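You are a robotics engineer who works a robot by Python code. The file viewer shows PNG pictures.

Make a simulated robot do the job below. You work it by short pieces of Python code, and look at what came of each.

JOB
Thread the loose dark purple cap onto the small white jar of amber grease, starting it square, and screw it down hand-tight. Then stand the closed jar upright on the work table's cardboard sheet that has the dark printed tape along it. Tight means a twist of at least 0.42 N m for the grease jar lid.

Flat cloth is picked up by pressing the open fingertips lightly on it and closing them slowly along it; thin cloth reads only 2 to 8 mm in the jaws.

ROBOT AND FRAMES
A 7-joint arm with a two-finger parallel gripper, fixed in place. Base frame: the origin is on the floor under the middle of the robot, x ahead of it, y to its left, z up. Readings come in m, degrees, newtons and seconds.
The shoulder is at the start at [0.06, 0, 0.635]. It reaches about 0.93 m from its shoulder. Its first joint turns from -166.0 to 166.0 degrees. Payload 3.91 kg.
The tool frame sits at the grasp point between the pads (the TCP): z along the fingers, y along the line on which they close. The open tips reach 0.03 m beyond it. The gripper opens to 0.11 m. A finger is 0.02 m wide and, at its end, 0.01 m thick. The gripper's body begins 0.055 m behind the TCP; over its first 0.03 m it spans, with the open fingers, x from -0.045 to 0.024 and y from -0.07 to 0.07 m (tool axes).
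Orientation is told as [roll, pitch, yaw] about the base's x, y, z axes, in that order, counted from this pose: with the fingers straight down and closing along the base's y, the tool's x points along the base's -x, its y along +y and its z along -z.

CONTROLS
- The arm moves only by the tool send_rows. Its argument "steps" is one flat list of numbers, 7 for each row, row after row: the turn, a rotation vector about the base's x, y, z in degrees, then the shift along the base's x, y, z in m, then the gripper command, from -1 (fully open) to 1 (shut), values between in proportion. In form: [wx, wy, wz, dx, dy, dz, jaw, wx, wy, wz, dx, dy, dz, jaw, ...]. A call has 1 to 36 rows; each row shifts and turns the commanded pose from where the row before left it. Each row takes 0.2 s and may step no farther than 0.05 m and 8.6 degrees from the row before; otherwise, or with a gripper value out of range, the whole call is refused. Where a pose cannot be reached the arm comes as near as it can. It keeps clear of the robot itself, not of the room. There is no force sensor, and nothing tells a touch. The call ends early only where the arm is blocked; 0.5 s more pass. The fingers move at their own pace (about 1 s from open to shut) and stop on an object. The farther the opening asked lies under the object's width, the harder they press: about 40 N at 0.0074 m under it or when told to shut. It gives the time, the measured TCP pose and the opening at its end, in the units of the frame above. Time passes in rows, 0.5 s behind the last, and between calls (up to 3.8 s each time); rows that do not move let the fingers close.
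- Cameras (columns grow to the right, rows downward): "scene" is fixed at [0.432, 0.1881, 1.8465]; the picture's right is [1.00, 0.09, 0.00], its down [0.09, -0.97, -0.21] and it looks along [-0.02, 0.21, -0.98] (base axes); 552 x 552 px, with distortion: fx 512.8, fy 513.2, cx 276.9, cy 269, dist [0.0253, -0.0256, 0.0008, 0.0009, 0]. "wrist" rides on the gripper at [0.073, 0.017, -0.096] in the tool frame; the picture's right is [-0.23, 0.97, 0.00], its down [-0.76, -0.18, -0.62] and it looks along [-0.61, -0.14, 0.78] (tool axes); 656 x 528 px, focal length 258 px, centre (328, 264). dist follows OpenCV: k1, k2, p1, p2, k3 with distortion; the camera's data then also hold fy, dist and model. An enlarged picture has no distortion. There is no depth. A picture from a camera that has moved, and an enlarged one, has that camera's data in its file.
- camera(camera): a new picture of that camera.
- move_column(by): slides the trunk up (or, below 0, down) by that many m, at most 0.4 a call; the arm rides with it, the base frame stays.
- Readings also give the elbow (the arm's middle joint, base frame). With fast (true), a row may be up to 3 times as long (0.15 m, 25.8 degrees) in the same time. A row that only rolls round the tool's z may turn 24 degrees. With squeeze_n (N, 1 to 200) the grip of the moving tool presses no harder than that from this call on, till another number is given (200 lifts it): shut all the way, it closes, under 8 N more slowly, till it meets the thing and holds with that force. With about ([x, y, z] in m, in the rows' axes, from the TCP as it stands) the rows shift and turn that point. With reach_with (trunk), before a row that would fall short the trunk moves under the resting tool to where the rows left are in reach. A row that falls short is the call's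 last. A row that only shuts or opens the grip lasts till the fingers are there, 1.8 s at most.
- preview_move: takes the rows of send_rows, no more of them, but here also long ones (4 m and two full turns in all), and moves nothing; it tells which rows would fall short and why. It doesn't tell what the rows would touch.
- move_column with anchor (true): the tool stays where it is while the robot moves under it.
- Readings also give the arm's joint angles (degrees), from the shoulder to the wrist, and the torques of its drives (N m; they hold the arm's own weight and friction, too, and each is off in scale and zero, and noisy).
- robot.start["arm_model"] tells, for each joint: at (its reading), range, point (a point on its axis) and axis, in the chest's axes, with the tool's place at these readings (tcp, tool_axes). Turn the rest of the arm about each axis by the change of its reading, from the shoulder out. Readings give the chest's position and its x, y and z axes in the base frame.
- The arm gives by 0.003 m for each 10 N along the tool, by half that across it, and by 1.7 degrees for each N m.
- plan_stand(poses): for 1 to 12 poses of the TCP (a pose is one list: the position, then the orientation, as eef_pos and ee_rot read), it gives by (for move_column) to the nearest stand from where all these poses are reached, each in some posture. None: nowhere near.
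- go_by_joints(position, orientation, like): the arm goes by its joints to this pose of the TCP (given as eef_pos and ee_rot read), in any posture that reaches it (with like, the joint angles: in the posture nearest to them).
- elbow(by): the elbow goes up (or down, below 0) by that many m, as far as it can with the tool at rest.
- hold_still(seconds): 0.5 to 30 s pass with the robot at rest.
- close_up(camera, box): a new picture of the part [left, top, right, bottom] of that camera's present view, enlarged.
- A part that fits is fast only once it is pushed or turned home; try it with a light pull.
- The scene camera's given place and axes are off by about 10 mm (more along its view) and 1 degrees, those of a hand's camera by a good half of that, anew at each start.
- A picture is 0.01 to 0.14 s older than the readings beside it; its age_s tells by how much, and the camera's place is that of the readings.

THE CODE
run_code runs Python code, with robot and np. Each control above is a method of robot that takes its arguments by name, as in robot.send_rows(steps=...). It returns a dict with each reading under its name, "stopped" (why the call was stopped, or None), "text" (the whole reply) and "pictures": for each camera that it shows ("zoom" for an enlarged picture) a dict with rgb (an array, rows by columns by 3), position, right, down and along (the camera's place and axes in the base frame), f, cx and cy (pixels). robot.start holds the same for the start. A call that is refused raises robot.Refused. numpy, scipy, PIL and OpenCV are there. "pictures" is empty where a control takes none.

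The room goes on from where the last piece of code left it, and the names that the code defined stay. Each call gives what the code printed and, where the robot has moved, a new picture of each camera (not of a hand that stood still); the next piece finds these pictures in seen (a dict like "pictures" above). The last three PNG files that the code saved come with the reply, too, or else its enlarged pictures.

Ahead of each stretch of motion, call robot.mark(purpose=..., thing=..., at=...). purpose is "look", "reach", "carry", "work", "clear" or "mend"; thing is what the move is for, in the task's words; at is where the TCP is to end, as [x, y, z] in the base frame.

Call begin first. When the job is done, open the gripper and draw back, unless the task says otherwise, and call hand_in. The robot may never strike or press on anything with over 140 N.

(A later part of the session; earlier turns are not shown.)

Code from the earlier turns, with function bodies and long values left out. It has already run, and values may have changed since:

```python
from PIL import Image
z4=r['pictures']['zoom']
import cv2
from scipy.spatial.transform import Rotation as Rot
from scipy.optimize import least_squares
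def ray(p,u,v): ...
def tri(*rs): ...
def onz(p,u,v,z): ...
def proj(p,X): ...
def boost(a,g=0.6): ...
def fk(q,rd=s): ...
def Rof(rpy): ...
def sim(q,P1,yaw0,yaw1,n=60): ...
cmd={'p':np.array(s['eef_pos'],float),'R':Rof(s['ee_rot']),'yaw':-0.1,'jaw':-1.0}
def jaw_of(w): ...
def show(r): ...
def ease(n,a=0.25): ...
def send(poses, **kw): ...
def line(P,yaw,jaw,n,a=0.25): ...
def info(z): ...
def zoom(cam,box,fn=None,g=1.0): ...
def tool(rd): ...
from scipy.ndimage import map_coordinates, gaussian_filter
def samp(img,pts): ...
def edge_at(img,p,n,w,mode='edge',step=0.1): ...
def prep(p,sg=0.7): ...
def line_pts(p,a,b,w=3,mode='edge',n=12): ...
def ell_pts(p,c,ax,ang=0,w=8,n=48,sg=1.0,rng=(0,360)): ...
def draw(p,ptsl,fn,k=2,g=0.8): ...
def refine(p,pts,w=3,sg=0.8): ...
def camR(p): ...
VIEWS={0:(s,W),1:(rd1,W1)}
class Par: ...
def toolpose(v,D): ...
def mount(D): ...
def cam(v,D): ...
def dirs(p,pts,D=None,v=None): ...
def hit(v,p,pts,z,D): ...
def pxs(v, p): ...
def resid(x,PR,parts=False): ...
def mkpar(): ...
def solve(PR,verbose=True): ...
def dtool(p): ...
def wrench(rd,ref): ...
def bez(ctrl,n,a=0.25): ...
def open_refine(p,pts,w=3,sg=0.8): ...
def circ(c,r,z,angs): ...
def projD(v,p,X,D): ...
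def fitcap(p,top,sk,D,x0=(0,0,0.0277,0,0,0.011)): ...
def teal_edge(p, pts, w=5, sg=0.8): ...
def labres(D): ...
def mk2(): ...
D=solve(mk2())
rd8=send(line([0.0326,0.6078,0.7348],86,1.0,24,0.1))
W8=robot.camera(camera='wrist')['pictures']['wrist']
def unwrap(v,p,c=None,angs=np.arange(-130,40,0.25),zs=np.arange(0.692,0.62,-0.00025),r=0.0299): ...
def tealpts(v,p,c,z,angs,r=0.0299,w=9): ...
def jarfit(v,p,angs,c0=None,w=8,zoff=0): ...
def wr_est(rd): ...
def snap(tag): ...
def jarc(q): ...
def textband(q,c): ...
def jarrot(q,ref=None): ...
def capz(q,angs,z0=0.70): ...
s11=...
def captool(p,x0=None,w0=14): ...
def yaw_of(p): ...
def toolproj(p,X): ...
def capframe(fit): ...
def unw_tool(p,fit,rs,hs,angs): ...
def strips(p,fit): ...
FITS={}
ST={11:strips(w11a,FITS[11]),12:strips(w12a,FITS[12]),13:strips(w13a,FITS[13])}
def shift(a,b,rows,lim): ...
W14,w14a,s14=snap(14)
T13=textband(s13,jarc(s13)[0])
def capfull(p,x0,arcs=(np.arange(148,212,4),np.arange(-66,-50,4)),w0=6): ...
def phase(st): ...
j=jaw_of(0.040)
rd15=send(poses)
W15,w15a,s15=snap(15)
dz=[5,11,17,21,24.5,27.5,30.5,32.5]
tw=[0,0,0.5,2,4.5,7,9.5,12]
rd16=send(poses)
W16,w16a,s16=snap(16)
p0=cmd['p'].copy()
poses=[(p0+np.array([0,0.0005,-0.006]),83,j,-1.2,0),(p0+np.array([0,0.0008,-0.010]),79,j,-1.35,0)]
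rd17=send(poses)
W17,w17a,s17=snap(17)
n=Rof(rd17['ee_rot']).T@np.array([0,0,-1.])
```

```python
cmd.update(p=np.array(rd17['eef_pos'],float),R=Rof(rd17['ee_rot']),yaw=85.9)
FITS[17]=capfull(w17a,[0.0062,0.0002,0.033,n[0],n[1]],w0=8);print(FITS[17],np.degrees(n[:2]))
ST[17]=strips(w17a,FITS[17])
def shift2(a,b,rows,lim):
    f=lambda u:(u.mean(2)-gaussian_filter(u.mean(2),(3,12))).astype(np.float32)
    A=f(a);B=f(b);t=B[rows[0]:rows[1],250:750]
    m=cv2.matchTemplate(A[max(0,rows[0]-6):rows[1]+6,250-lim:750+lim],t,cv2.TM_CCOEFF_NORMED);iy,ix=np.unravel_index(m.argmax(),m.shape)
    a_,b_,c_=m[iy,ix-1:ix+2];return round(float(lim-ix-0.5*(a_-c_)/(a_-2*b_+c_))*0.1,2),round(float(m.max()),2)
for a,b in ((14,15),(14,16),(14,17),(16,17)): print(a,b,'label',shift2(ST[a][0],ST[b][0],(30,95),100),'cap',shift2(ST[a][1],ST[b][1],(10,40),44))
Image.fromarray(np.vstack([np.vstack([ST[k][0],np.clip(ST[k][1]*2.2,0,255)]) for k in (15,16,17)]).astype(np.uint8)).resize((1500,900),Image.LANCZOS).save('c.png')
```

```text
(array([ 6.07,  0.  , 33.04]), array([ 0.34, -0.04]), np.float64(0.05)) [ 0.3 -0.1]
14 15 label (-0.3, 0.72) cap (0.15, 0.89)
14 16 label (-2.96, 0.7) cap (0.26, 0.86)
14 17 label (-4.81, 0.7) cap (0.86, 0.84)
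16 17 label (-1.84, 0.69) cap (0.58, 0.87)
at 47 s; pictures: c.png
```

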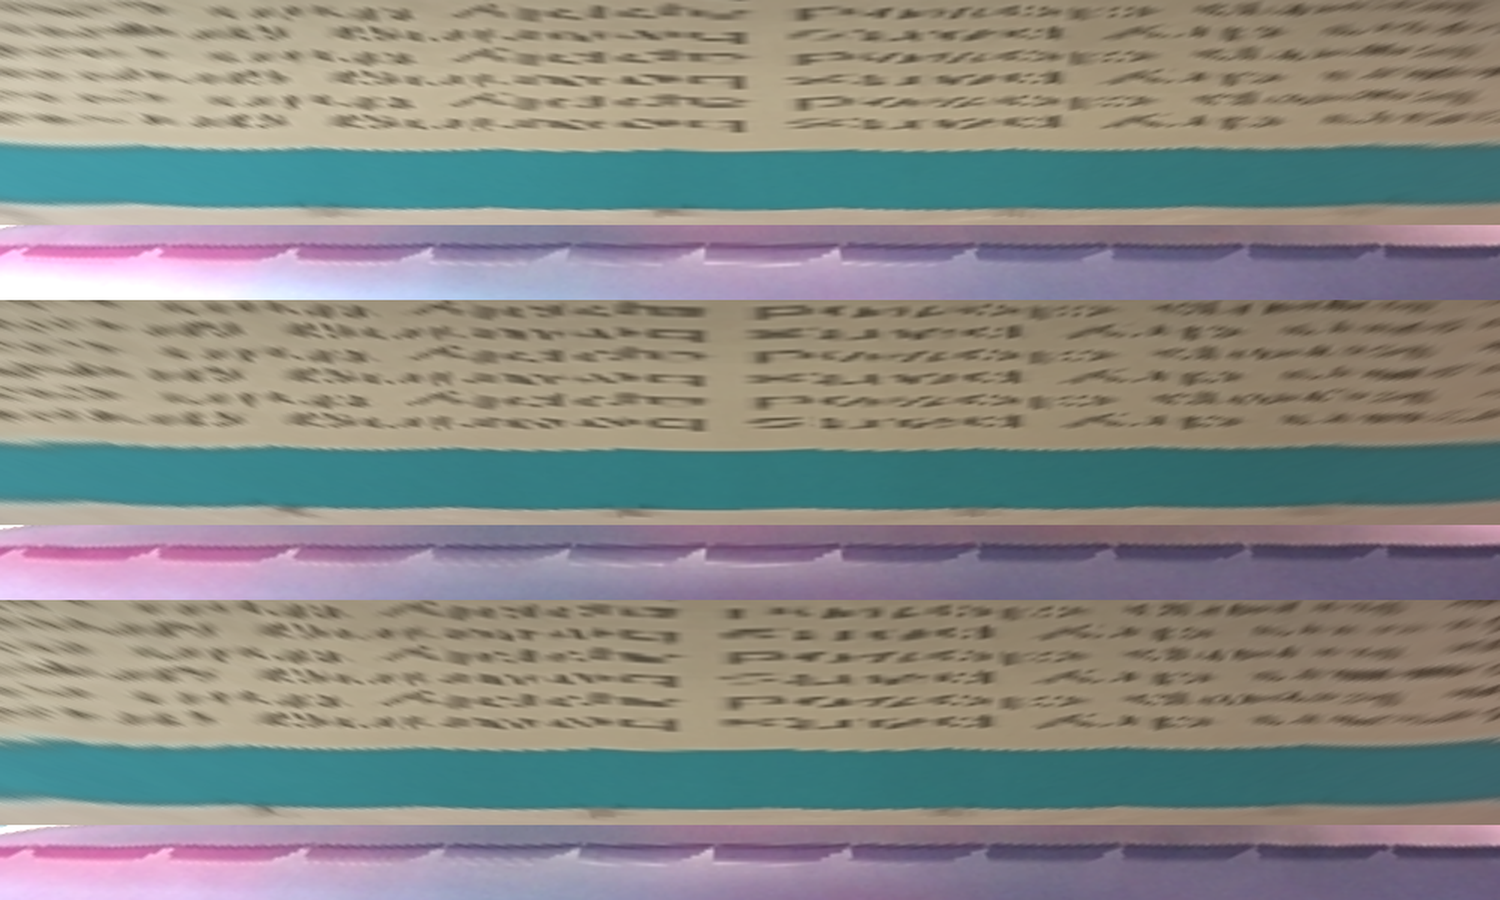

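```python
robot.mark(purpose='mend',thing='dark purple cap (tips slid and the last twist was cut short)',at=[0.0335,0.6055,0.7425])
cmd.update(p=np.array([0.0339,0.6118,0.7377]),R=Rot.from_euler('x',0.1,degrees=True).as_matrix()@Rof([0,0,85.9]),yaw=85.9)
p0=cmd['p'].copy();Pc=np.array([0.0335,0.6055,0.7427])
poses=[(p0+[0,0,0.006],85.9,j),(p0+[-0.0001,-0.0015,0.0085],85.9,j),(np.r_[Pc[:2]+[0,0.001],0.7455],85.9,j),(Pc,85.9,j)]
dz=[6,14,22,28,39,47];tw=[0,0,0.5,2.5,6.5,11]
poses+=[(Pc+np.array([0,0.0043*d/47,-d/1000]),85.9-t,j,-1.8*d/47,0) for d,t in zip(dz,tw)]
rd18=send(poses);print(rd18['text'])
W18,w18a,s18=snap(18)
print('jar turned',jarrot(s18,T13),yaw_of(W18))
n=Rof(rd18['ee_rot']).T@np.array([0,0,-1.])
FITS[18]=capfull(w18a,[0.0005,0.0,0.033,n[0],n[1]],w0=10);print(FITS[18],np.degrees(n[:2]))
ST[18]=strips(w18a,FITS[18])
for a,b in ((14,18),(17,18)): print(a,b,'label',shift2(ST[a][0],ST[b][0],(30,95),150),'cap',shift2(ST[a][1],ST[b][1],(10,40),44))
Image.fromarray(np.vstack([np.vstack([ST[k][0],np.clip(ST[k][1]*2.2,0,255)]) for k in (16,17,18)]).astype(np.uint8)).resize((1500,900),Image.LANCZOS).save('c.png')
```

```text
clock 49.9
  eef_pos [0.0349, 0.6099, 0.7421]
  ee_rot [0.1, -0.5, 79.0]
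  width 0.0396
  joint angles [-87.3, 38.1, 10.9, 51.2, -6.7, 90.4, 16.7]
  joint torques [0.51, -16.65, 1.3, -3.21, 0.52, 0.29, 0.09]
  stopped stopped in row 10: the arm was blocked; the commanded pose is now the measured one
  cmd [0.0335 0.6098 0.6957] 74.9  meas-cmd mm [ 1.4  0.1 46.4] rot err [2.31 0.05 4.1 ]
clock: 49.9
eef_pos: [0.0349, 0.6099, 0.7421]
ee_rot: [0.1, -0.5, 79.0]
width: 0.0396
joint angles: [-87.3, 38.1, 10.9, 51.2, -6.7, 90.4, 16.7]
joint torques: [0.51, -16.65, 1.3, -3.21, 0.52, 0.29, 0.09]
elbow: [0.0675, 0.2613, 0.907]
joints allow a turn about the tool's z of: [170.0, -200.0]
trunk travel left (down, up): [-0.19, 0.0]
chest position: [0.0004, 0.0017, 0.6333]
chest axes: [[1.0, 0.0, 0.0005], [0.0, 1.0, -0.0038], [-0.0005, 0.0038, 1.0]]
stopped in row 10: the arm was blocked; the commanded pose is now the measured one
derived [0.0335 0.6123 0.7428]
jar turned (np.float64(-13.75), 0.94, array([ 0.8, -1. ])) [ 0.1229 -0.5977 78.8914]
(array([ 2.12, -0.26, 29.09]), array([10.76, -0.37]), np.float64(0.82)) [ 0.5 -0.1]
14 18 label (-14.62, 0.06) cap (4.32, 0.08)
17 18 label (-13.64, 0.06) cap (1.4, 0.08)
at 50 s; pictures: scene, wrist, a.png, b.png, c.png
```

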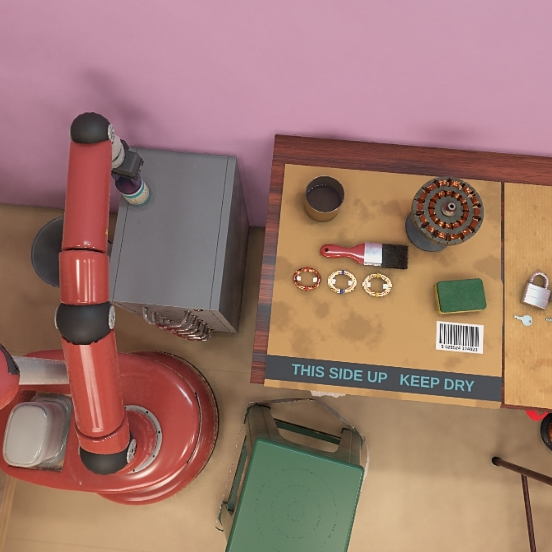

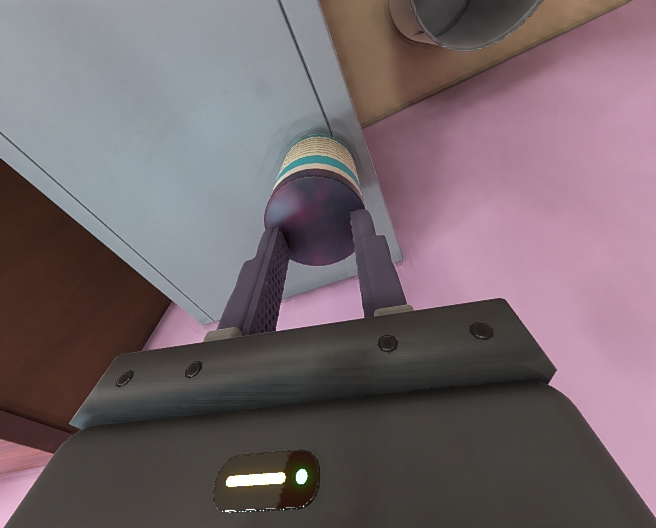

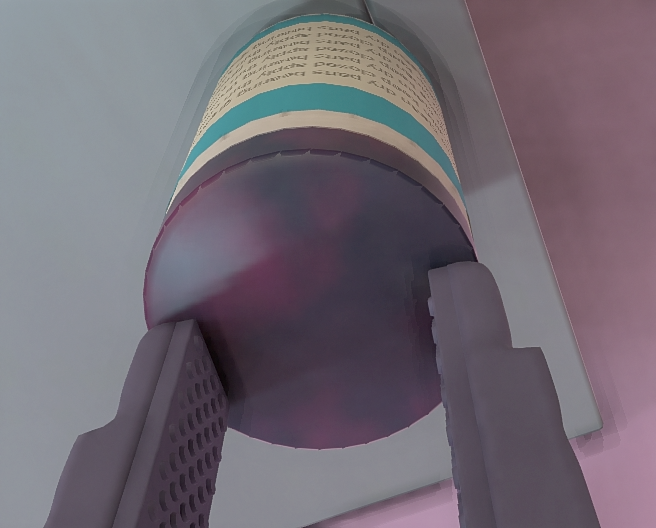

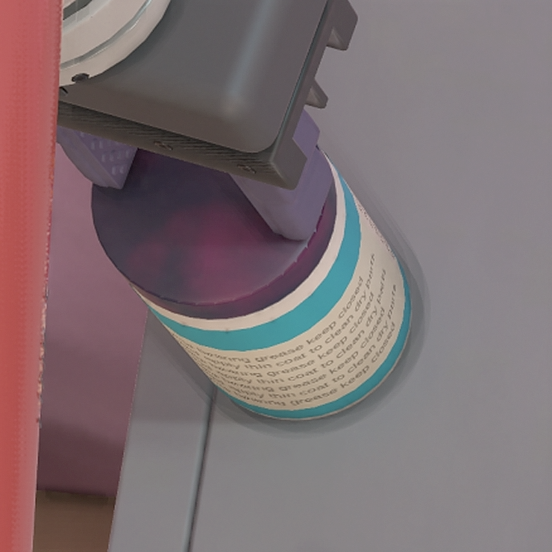

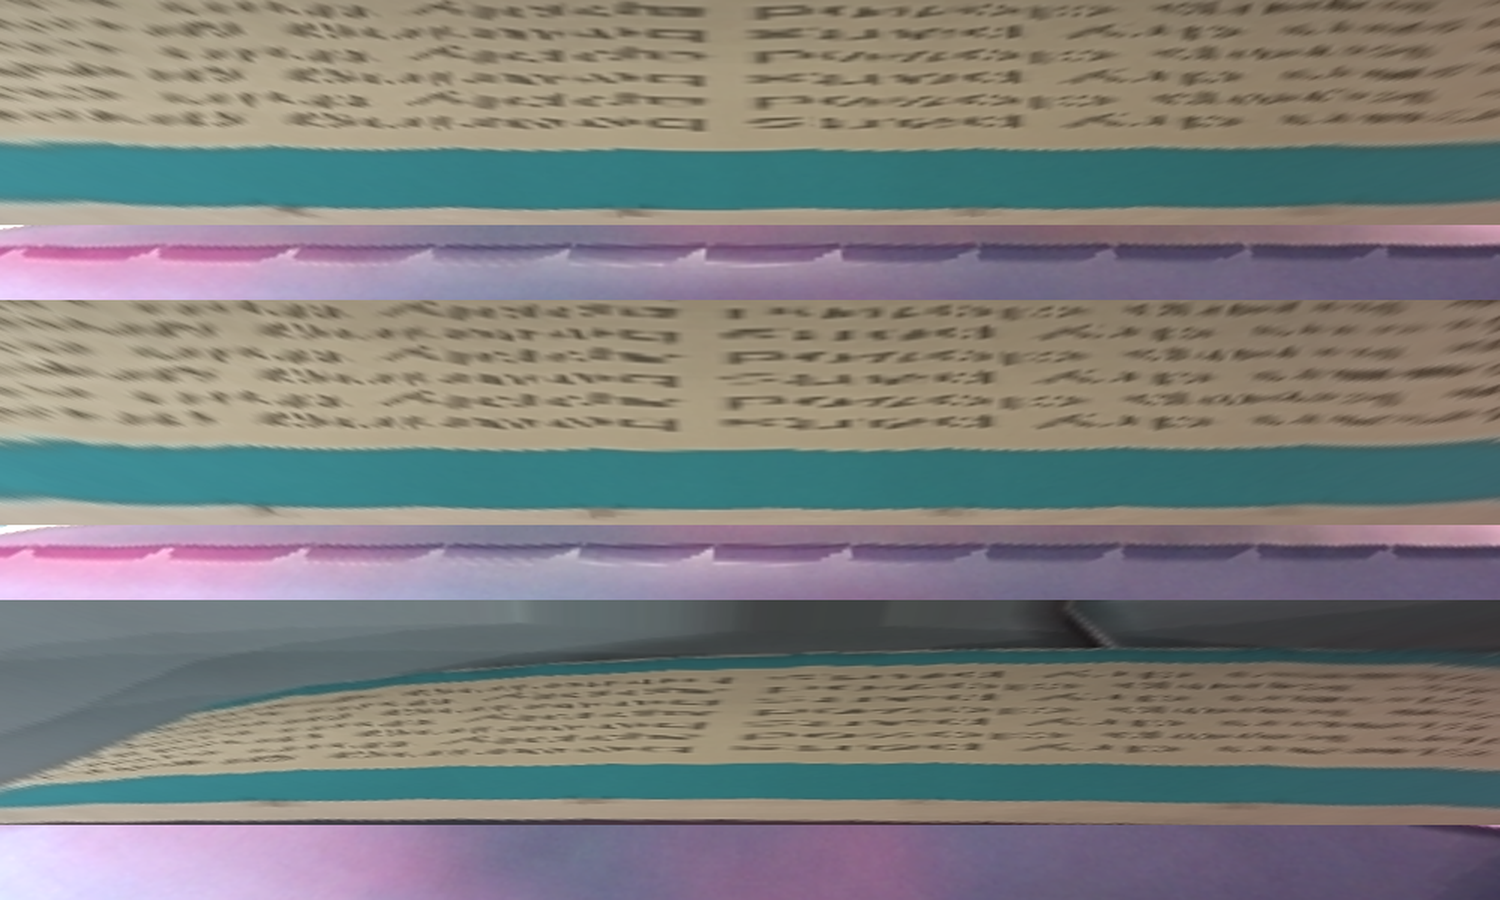

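```python
FITS[18]=capfull(w18a,[0.0038,-0.0008,0.033,n[0],n[1]],w0=7);print(FITS[18],np.degrees(n[:2]))
ST[18]=strips(w18a,FITS[18])
for a,b in ((14,18),(17,18),(16,18)): print(a,b,'label',shift2(ST[a][0],ST[b][0],(30,95),150),'cap',shift2(ST[a][1],ST[b][1],(10,40),44))
Image.fromarray(np.vstack([np.vstack([ST[k][0],np.clip(ST[k][1]*2.2,0,255)]) for k in (14,17,18)]).astype(np.uint8)).resize((1500,900),Image.LANCZOS).save('c.png')
for nm,q,an in (('11',s11,np.arange(-90,-25,4)),('14',s14,np.arange(-90,-25,4)),('18',s18,np.arange(-95,-50,4))): print(nm,capz(q,an))
```

```text
(array([ 3.62, -0.75, 33.01]), array([ 0.52, -0.02]), np.float64(0.05)) [ 0.5 -0.1]
14 18 label (-6.67, 0.68) cap (1.36, 0.81)
17 18 label (-1.86, 0.76) cap (0.53, 0.88)
16 18 label (-3.65, 0.67) cap (1.17, 0.84)
11 (np.float64(0.70072), 0.04)
14 (np.float64(0.7006), 0.03)
18 (np.float64(0.70019), 0.03)
at 50 s; pictures: c.png
```

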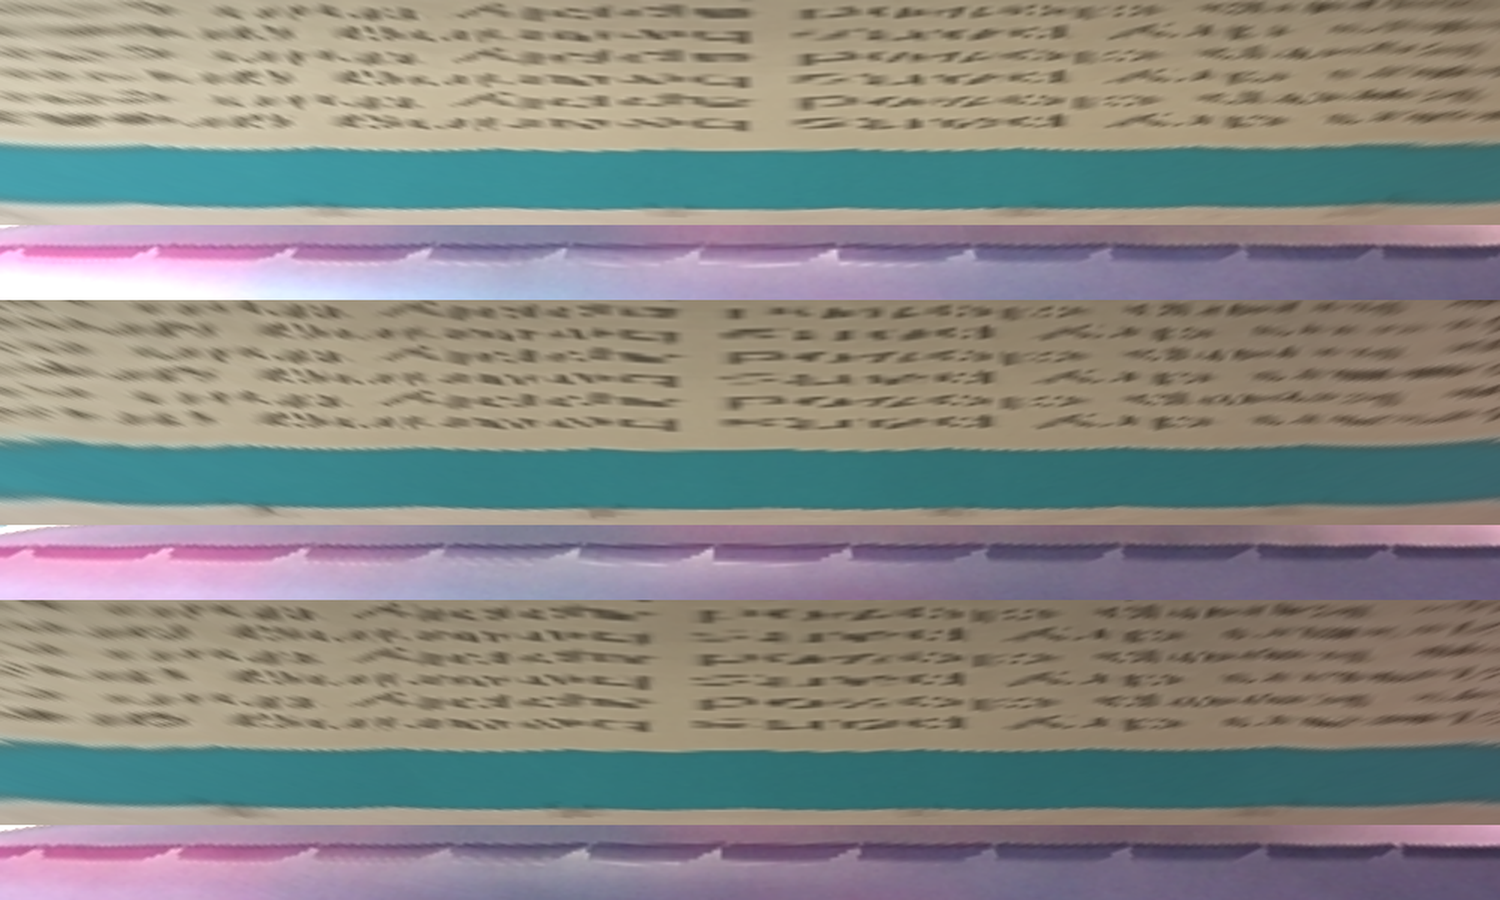

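```python
VIEWS[18]=(rd18,W18);VIEWS[8]=(rd8,W8);VIEWS[16]=(rd16,W16)
wt=zoom('wrist',[0,380,130,485],'a.png',0.7)
st=zoom('scene',[250,120,330,200],'b.png',0.8)
st2=zoom('scene',[235,255,415,435],'c.png',0.9)
info(wt);info(st);info(st2)
```

```text
{'position': array([0.0028, 0.5429, 0.8381]), 'right': array([-0.9124,  0.4094,  0.0039]), 'down': array([0.3197, 0.7065, 0.6314]), 'along': array([ 0.2557,  0.5773, -0.7755]), 'f': 1298.1, 'cx': 1649.4, 'cy': -583.3, 'age_s': 0.093, 'rgb': (528, 656, 3)}
{'position': array([0.432 , 0.1881, 1.8465]), 'right': array([0.9959, 0.0902, 0.    ]), 'down': array([ 0.0881, -0.9736, -0.2106]), 'along': array([-0.019 ,  0.2097, -0.9776]), 'f': 3541.8, 'cx': 185.6, 'cy': 1027.4, 'age_s': 0.068, 'rgb': (552, 552, 3)}
{'position': array([0.432 , 0.1881, 1.8465]), 'right': array([0.9959, 0.0902, 0.    ]), 'down': array([ 0.0881, -0.9736, -0.2106]), 'along': array([-0.019 ,  0.2097, -0.9776]), 'f': 1575.4, 'cx': 128.6, 'cy': 43.5, 'age_s': 0.068, 'rgb': (552, 552, 3)}
at 50 s; pictures: a.png, b.png, c.png
```

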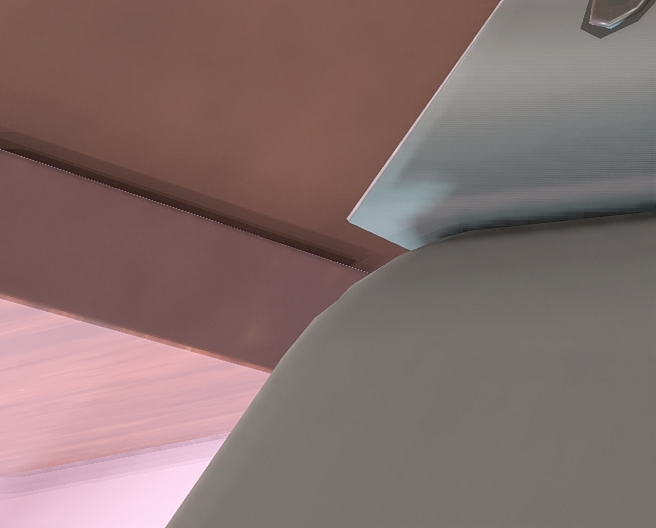

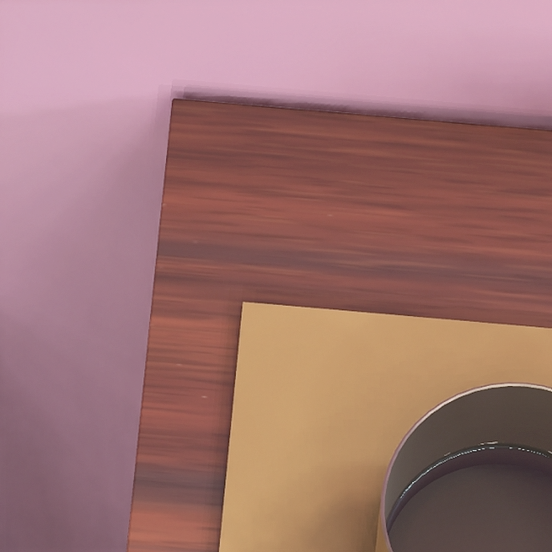

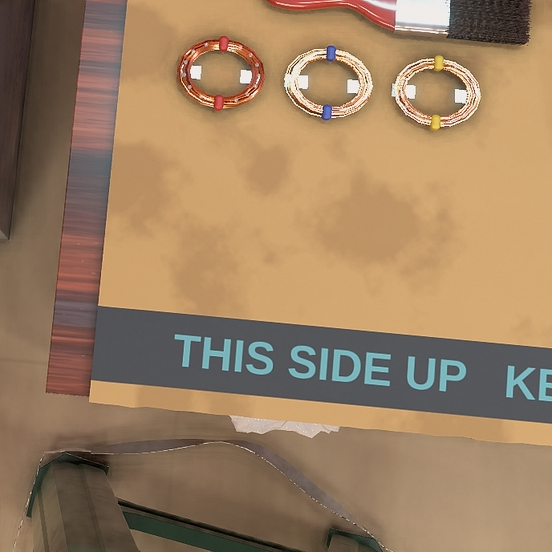

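```python
ew=line_pts(wt,(0,297),(268,372),4);es=line_pts(st,(173,100),(127,552),4)
def f(x):
    a=hit(18,wt,ew,x[0],D)[0];b=hit('s',st,es,x[0],D)[0]
    return 1000*np.r_[a[:,0]-x[1],b[:,0]-x[1]]
o=least_squares(f,[0.75,0.37]);print(o.x,np.round(o.fun,1));ZT=o.x[0]
print('corner',hit('s',st,[(173,100)],ZT,D)[0], 'back edge from wrist',hit(18,wt,[(0,477),(225,433)],ZT,D)[0])
for nm,uv in dict(ring1b=(218,112),ring2b=(326,121),sheetL=(112,190),sheetLB=(90,402),tapeL=(98,306),tapeM=(330,327),spot=(240,225)).items():
    print(nm,hit('s',st2,[uv],ZT,D)[0])
print(robot.plan_stand(poses=[[0.48,0.30,0.87,0,0,79],[0.48,0.30,0.83,0,0,79],[0.44,0.27,0.905,0,0,79]])['text'])
```

```text
[0.7592 0.3692] [ 0.2  0.2  0.2  0.2  0.2  0.2  0.2  0.2 -2.4  0.2  0.2  0.2 -0.2 -0.1
 -0.1 -0.1 -0.   0.  -0.   0.   0.1  0.1  0.1  0.2]
corner [[0.3694 0.7345 0.7592]] back edge from wrist [[0.5012 0.7332 0.7592]
 [0.419  0.733  0.7592]]
ring1b [[0.4705 0.3773 0.7592]]
ring2b [[0.5462 0.3781 0.7592]]
sheetL [[0.4018 0.3157 0.7592]]
sheetLB [[0.4009 0.1717 0.7592]]
tapeL [[0.4    0.2358 0.7592]]
tapeM [[0.5587 0.2367 0.7592]]
spot [[0.4921 0.3    0.7592]]
by: 0.0
at 50 s; pictures: scene, wrist
```

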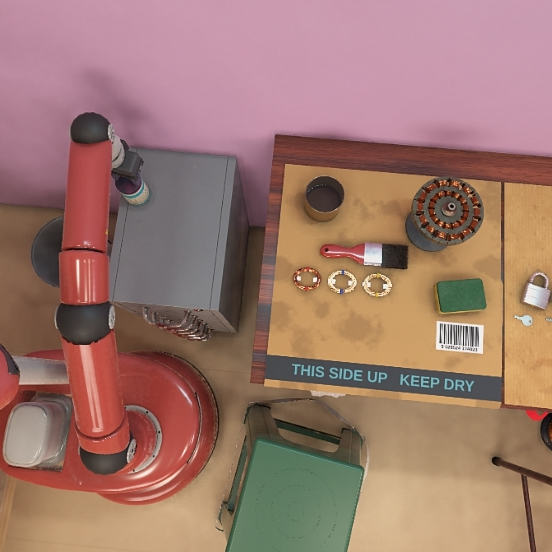

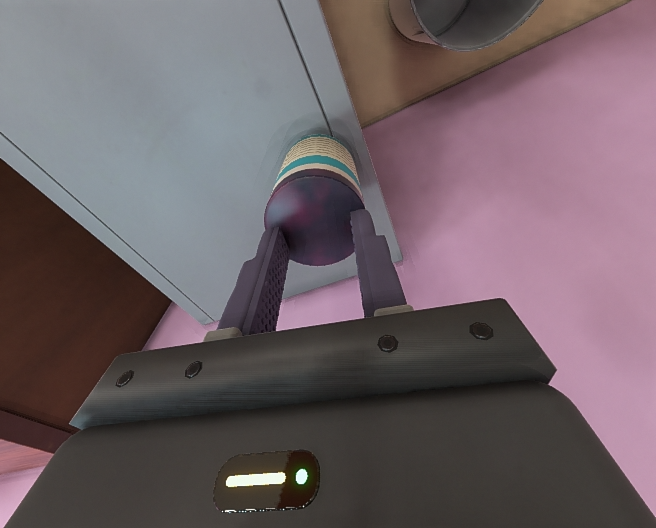

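```python
robot.mark(purpose='reach',thing='closed grease jar',at=[0.0335,0.607,0.7015])
cmd.update(p=np.array([0.0338,0.6106,0.7368]),R=Rot.from_euler('x',0.3,degrees=True).as_matrix()@Rof([0,0,79]),yaw=79)
p0=cmd['p'].copy();Pu=np.array([0.0338,0.6069,0.7465]);Pg=np.array([0.0338,0.6069,0.7015]);jo=jaw_of(0.080)
poses=[(p0+[0,0,0.006],79,j),(p0+[0,-0.0015,0.009],79,jaw_of(0.046)),(Pu,79,jo),(Pu,79,jo)]
poses+=[(Pu+(Pg-Pu)*u,79,jo) for u in ease(6,0.35)]
poses+=[(Pg,79,1.0)]
rd19=send(poses,squeeze_n=30);print(rd19['text'])
W19=robot.camera(camera='wrist')['pictures']['wrist'];w19a=zoom('wrist',[200,130,440,330],'a.png',0.8);s19=zoom('scene',[105,160,165,220],'b.png',0.8)
print(dtool(W19))
```

```text
clock 53.3
  eef_pos [0.0347, 0.6053, 0.7052]
  ee_rot [0.1, 0.2, 78.9]
  width 0.0592
  joint angles [-86.5, 37.0, 11.1, 59.5, -6.6, 83.9, 17.2]
  joint torques [0.18, -23.53, 1.32, -9.21, 0.13, -0.07, 0.09]
  stopped None
  cmd [0.0338 0.6069 0.7015] 79  meas-cmd mm [ 0.9 -1.6  3.7] rot err [-0.18  0.14 -0.1 ]
clock: 53.3
eef_pos: [0.0347, 0.6053, 0.7052]
ee_rot: [0.1, 0.2, 78.9]
width: 0.0592
joint angles: [-86.5, 37.0, 11.1, 59.5, -6.6, 83.9, 17.2]
joint torques: [0.18, -23.53, 1.32, -9.21, 0.13, -0.07, 0.09]
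elbow: [0.0686, 0.2534, 0.9083]
joints allow a turn about the tool's z of: [160.0, -210.0]
trunk travel left (down, up): [-0.19, 0.0]
chest position: [-0.0009, 0.003, 0.6342]
chest axes: [[1.0, 0.0, 0.0005], [0.0, 1.0, -0.0048], [-0.0005, 0.0048, 1.0]]
[0.0344 0.6068 0.7043]
at 53 s; pictures: scene, wrist, a.png, b.png
```

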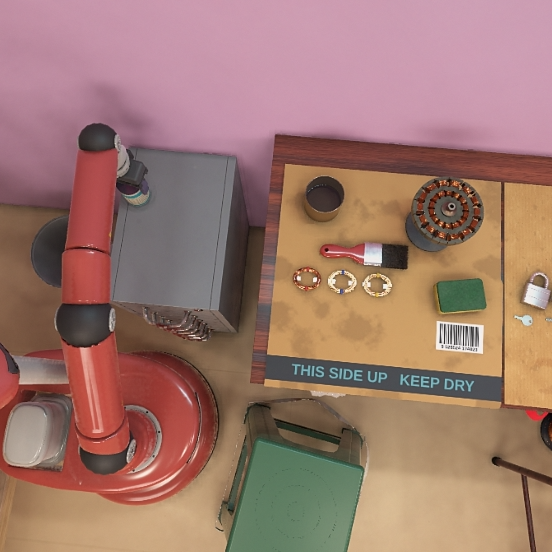

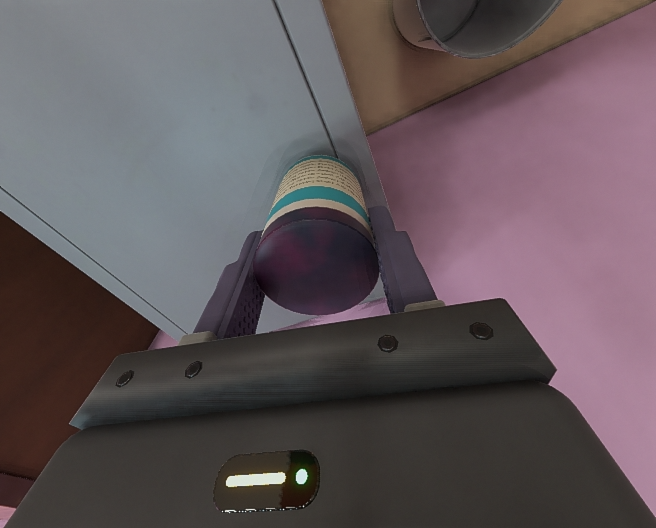

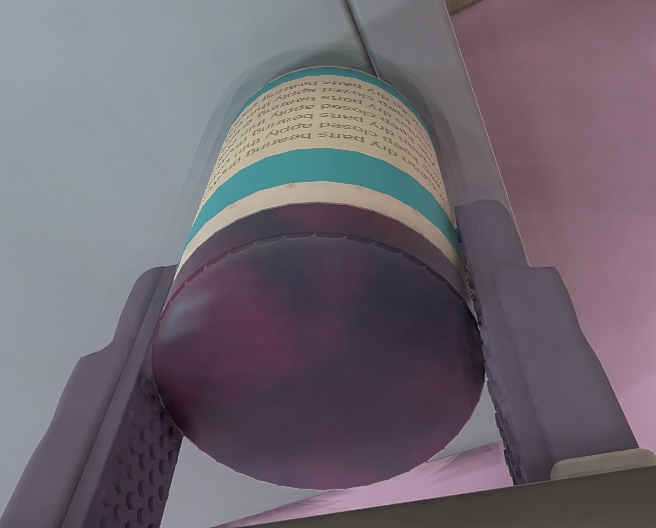

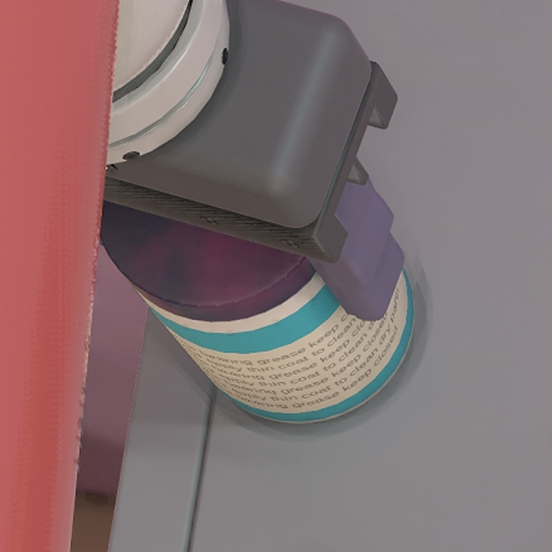

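```python
cmd.update(p=np.array([0.0343,0.6058,0.7047]))
p0=cmd['p'].copy();Ph=np.array([0.485,0.295,0.862])
pts,us=bez([p0,p0+[0,0,0.13],[0.13,0.44,0.90],[0.34,0.33,0.905],[0.485,0.295,0.90],Ph],24,0.25)
for p in pts: print(p,round(p[2]-0.0855,3))
poses=[(p,79,1.0) for p in pts]
rows=[];pp=p0
for p in pts: rows+=[0,0,0]+list(p-pp)+[1];pp=p
print(max(np.linalg.norm(np.diff(np.vstack([p0,pts]),axis=0),axis=1)))
pv=robot.preview_move(steps=[float(x) for x in rows]);print(pv['text'])
if 'every row is in reach' in pv['text']:
    robot.mark(purpose='carry',thing='closed grease jar',at=[0.485,0.295,0.845])
    rd20=send(poses);print(rd20['text'])
    W20=robot.camera(camera='wrist')['pictures']['wrist'];w20a=zoom('wrist',[200,130,440,330],'a.png',0.8);s20=zoom('scene',[235,255,415,435],'b.png',0.9)
    print(dtool(W20))
```

```text
[0.0343 0.6058 0.7077] 0.622
[0.0346 0.6052 0.7166] 0.631
[0.0361 0.6029 0.7313] 0.646
[0.04   0.5969 0.7509] 0.665
[0.0483 0.5854 0.7737] 0.688
[0.0624 0.5675 0.7973] 0.712
[0.0815 0.5457 0.8183] 0.733
[0.1034 0.5229 0.8353] 0.75
[0.1273 0.5    0.8491] 0.764
[0.1529 0.4776 0.8603] 0.775
[0.1798 0.4557 0.8695] 0.784
[0.2079 0.4346 0.8769] 0.791
[0.2369 0.4144 0.8828] 0.797
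[0.2668 0.3951 0.8873] 0.802
[0.2974 0.3768 0.8906] 0.805
[0.3288 0.3595 0.8925] 0.807
[0.3608 0.3433 0.8931] 0.808
[0.3933 0.3283 0.8922] 0.807
[0.4236 0.3157 0.8896] 0.804
[0.4484 0.3064 0.8854] 0.8
[0.4675 0.3001 0.8796] 0.794
[0.4799 0.2964 0.8723] 0.787
[0.4846 0.2951 0.865 ] 0.779
[0.485 0.295 0.862] 0.777
0.035860087581753575
every row is in reach
  clock 58.9
  eef_pos [0.4851, 0.2933, 0.8627]
  ee_rot [0.2, 0.2, 79.0]
  width 0.0592
  joint angles [-37.0, 23.4, -4.4, 55.2, 1.8, 101.5, -45.6]
  joint torques [0.55, -19.58, 0.4, -9.35, 0.13, -0.11, 0.04]
  stopped None
  cmd [0.485 0.295 0.862] 79  meas-cmd mm [ 0.1 -1.7  0.7] rot err [-0.16  0.23 -0.  ]
clock: 58.9
eef_pos: [0.4851, 0.2933, 0.8627]
ee_rot: [0.2, 0.2, 79.0]
width: 0.0592
joint angles: [-37.0, 23.4, -4.4, 55.2, 1.8, 101.5, -45.6]
joint torques: [0.55, -19.58, 0.4, -9.35, 0.13, -0.11, 0.04]
elbow: [0.2095, 0.1089, 0.9653]
joints allow a turn about the tool's z of: [230.0, -130.0]
trunk travel left (down, up): [-0.19, 0.0]
chest position: [0.0012, 0.0013, 0.6351]
chest axes: [[1.0, 0.0, -0.0021], [0.0, 1.0, -0.0029], [0.0021, 0.0029, 1.0]]
[0.486  0.296  0.8633]
at 59 s; pictures: scene, wrist, a.png, b.png
```

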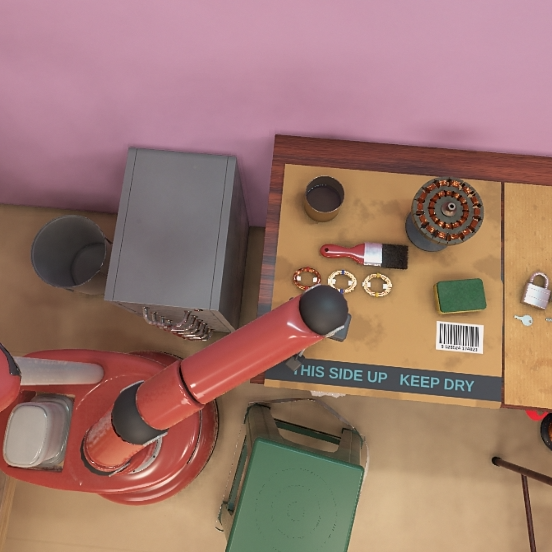

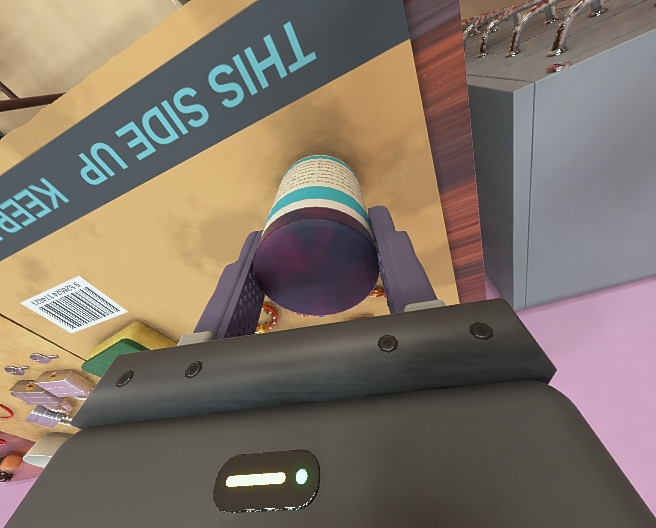

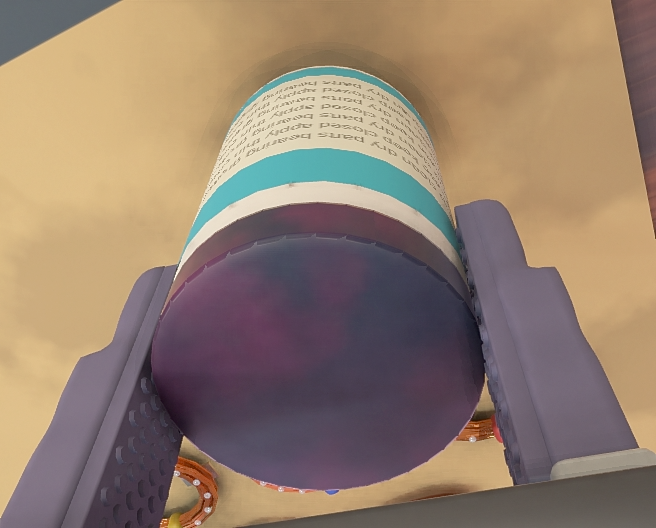

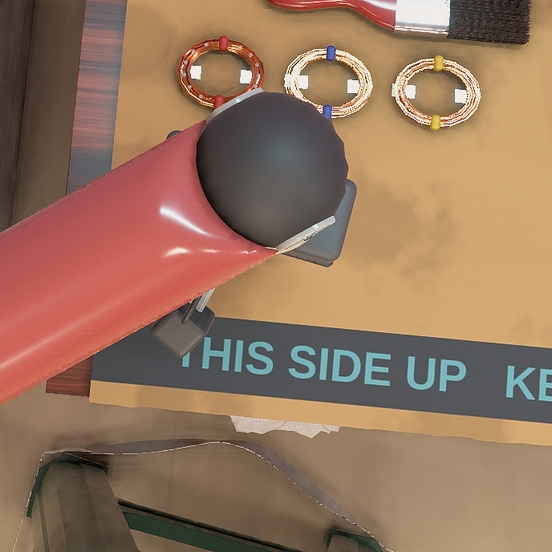

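```python
VIEWS[20]=(rd20,W20)
def f(z):
    a=hit(20,W20,[(410,39),(79,277)],z[0],D)[0];b=np.vstack([hit('s',st2,[(98,306)],z[0],D)[0],hit('s',z4,[(695/2,811/2)],z[0],D)[0]])
    return np.linalg.norm(a[0]-a[1])-np.linalg.norm(b[0]-b[1])
zs=least_squares(f,[0.76]).x[0];print('sheet z',zs,hit(20,W20,[(410,39),(79,277)],zs,D)[0])
zs=float(np.clip(zs,0.756,0.765));zp=0.5*(zs+0.7605)+0.0855-0.001-0.002;print(zp)
robot.mark(purpose='carry',thing='closed grease jar',at=[0.485,0.295,zp])
rd21=send(line([0.485,0.295,zp],79,1.0,6,0.4));print(wrench(rd21,rd20))
W21=robot.camera(camera='wrist')['pictures']['wrist'];w21a=zoom('wrist',[200,130,440,330],'a.png',0.8);print(dtool(W21))
```

```text
sheet z 0.7627046877342432 [[0.3999 0.2356 0.7627]
 [0.7502 0.2803 0.7627]]
0.8441023438671216
  clock 60.3
  eef_pos [0.4854, 0.2935, 0.8476]
  ee_rot [-0.1, 0.2, 78.9]
  width 0.0592
  joint angles [-37.2, 22.4, -4.3, 59.4, 1.5, 98.2, -45.5]
  joint torques [0.73, -14.18, 1.09, -4.94, 0.55, 0.12, 0.05]
  stopped None
  cmd [0.485  0.295  0.8441] 79.0  meas-cmd mm [ 0.4 -1.5  3.5] rot err [-0.22 -0.06 -0.1 ]
(array([0.18, 5.4 , 0.69, 4.41, 0.42, 0.23, 0.01]), array([-0.001 , -0.5141, -0.0085, -0.3365, -0.0002,  0.0001,  0.    ]))
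[0.4852 0.2947 0.8468]
at 60 s; pictures: scene, wrist, a.png
```

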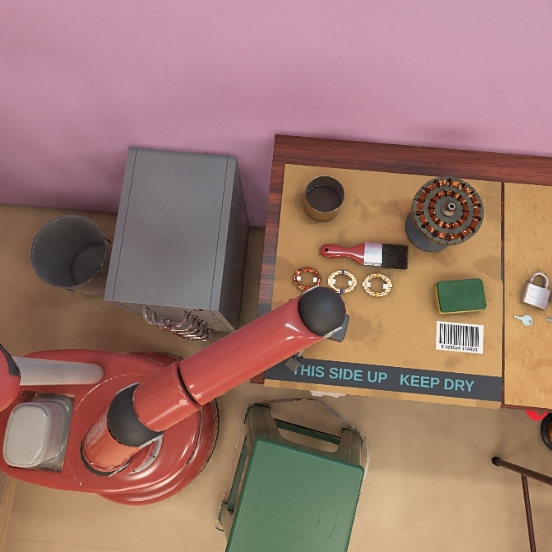

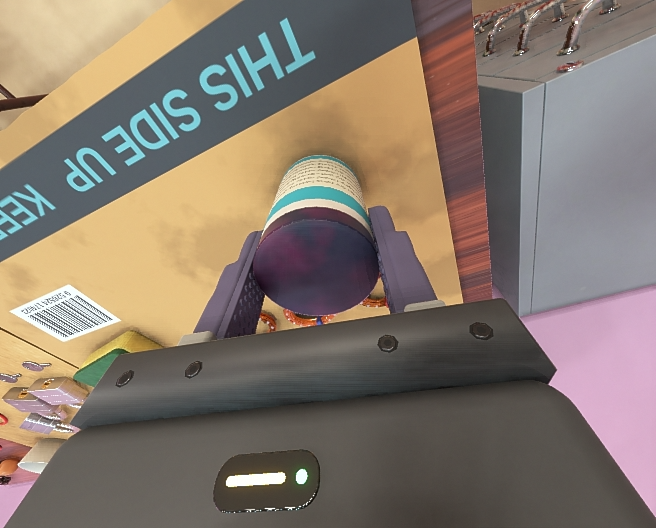

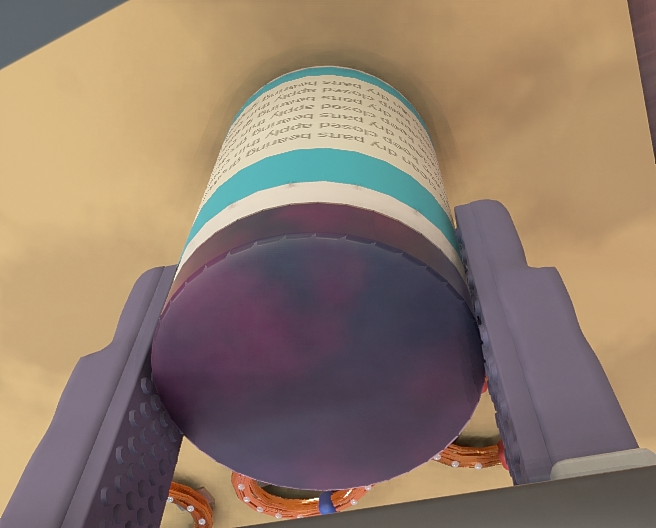

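```python
p0=cmd['p'].copy();Pe=np.array([0.415,0.17,0.935]);ex=np.array([-0.191,-0.982,0])
pts,us=bez([p0+[0,0,0.002],p0+[0,0,0.05]+0.015*ex,p0+[0,0,0.075]+0.075*ex,Pe],11,0.3)
rows=[];pp=p0
for p in pts: rows+=[0,0,0]+list(p-pp)+[-1];pp=p
for p in pts: print(np.round((p-p0)@Rof([0,0,79]),4))
pv=robot.preview_move(steps=[float(x) for x in rows]);print(pv['text'])
if 'every row is in reach' in pv['text']:
    robot.mark(purpose='clear',thing='closed grease jar',at=list(Pe))
    rd22=send([(p0+[0,0,0.002],79,1.0),(p0+[0,0,0.002],79,jaw_of(0.09))]+[(p,79,-1.0) for p in pts],squeeze_n=200)
    s22=zoom('scene',[275,280,365,370],'a.png',0.8);W22=robot.camera(camera='wrist')['pictures']['wrist']
    s22b=zoom('scene',[240,120,552,432]);Image.fromarray(np.hstack([z4['rgb'],s22b['rgb']])).save('b.png')
```

```text
[ 0.0011  0.     -0.0053]
[ 0.0054  0.     -0.0149]
[ 0.0151  0.0004 -0.0294]
[ 0.0315  0.0021 -0.0455]
[ 0.0504  0.0055 -0.0583]
[ 0.0703  0.011  -0.0685]
[ 0.0905  0.0186 -0.0768]
[ 0.1103  0.0284 -0.0835]
[ 0.1248  0.0371 -0.0879]
[ 0.1333  0.0429 -0.0902]
[ 0.1361  0.0449 -0.0909]
every row is in reach
  clock 63.4
  eef_pos [0.4159, 0.1691, 0.9355]
  ee_rot [0.2, -0.1, 79.0]
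  width 0.1103
  joint angles [-30.2, 5.3, -5.8, 67.8, 0.8, 106.9, -54.4]
  joint torques [1.06, -11.23, 0.43, -7.88, 0.07, -0.01, 0.08]
  stopped None
  cmd [0.415 0.17  0.935] 79  meas-cmd mm [ 0.9 -0.9  0.5] rot err [0.14 0.18 0.  ]
at 63 s; pictures: scene, wrist, a.png, b.png
```

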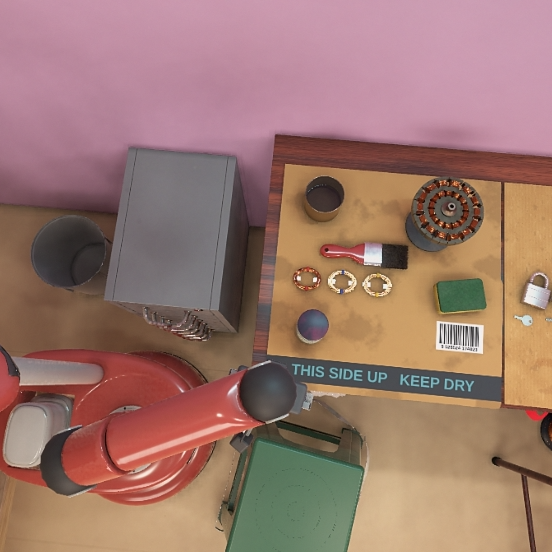

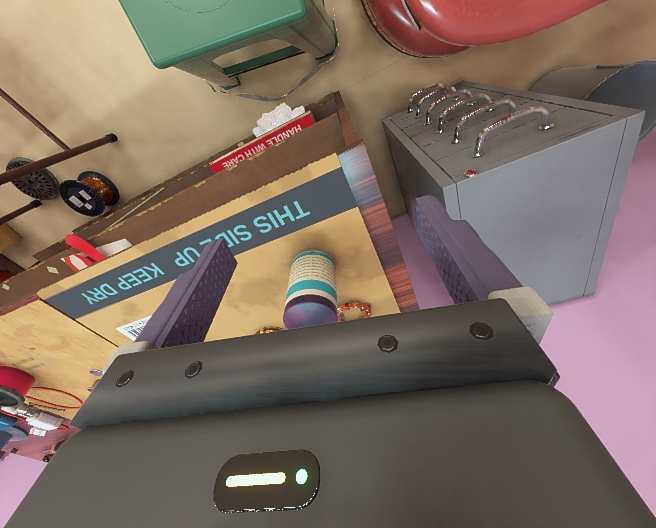

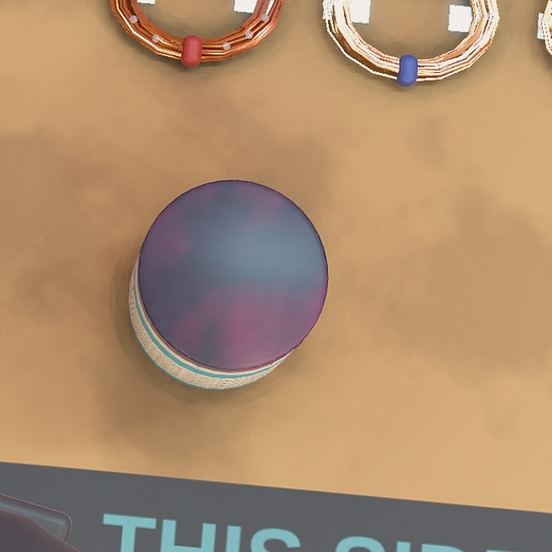

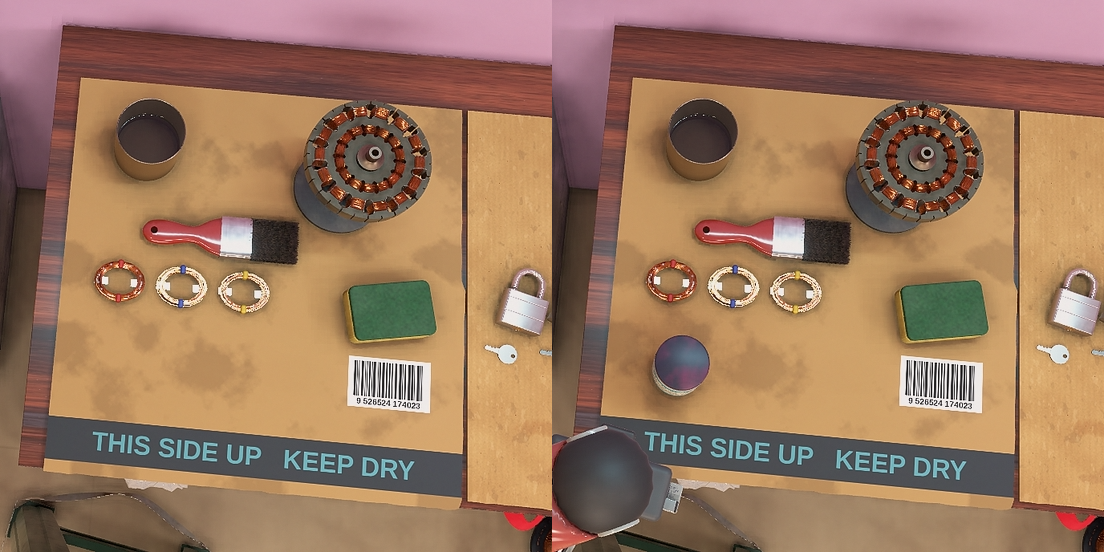

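Request:
hand_in()

```text
Handed in.
```

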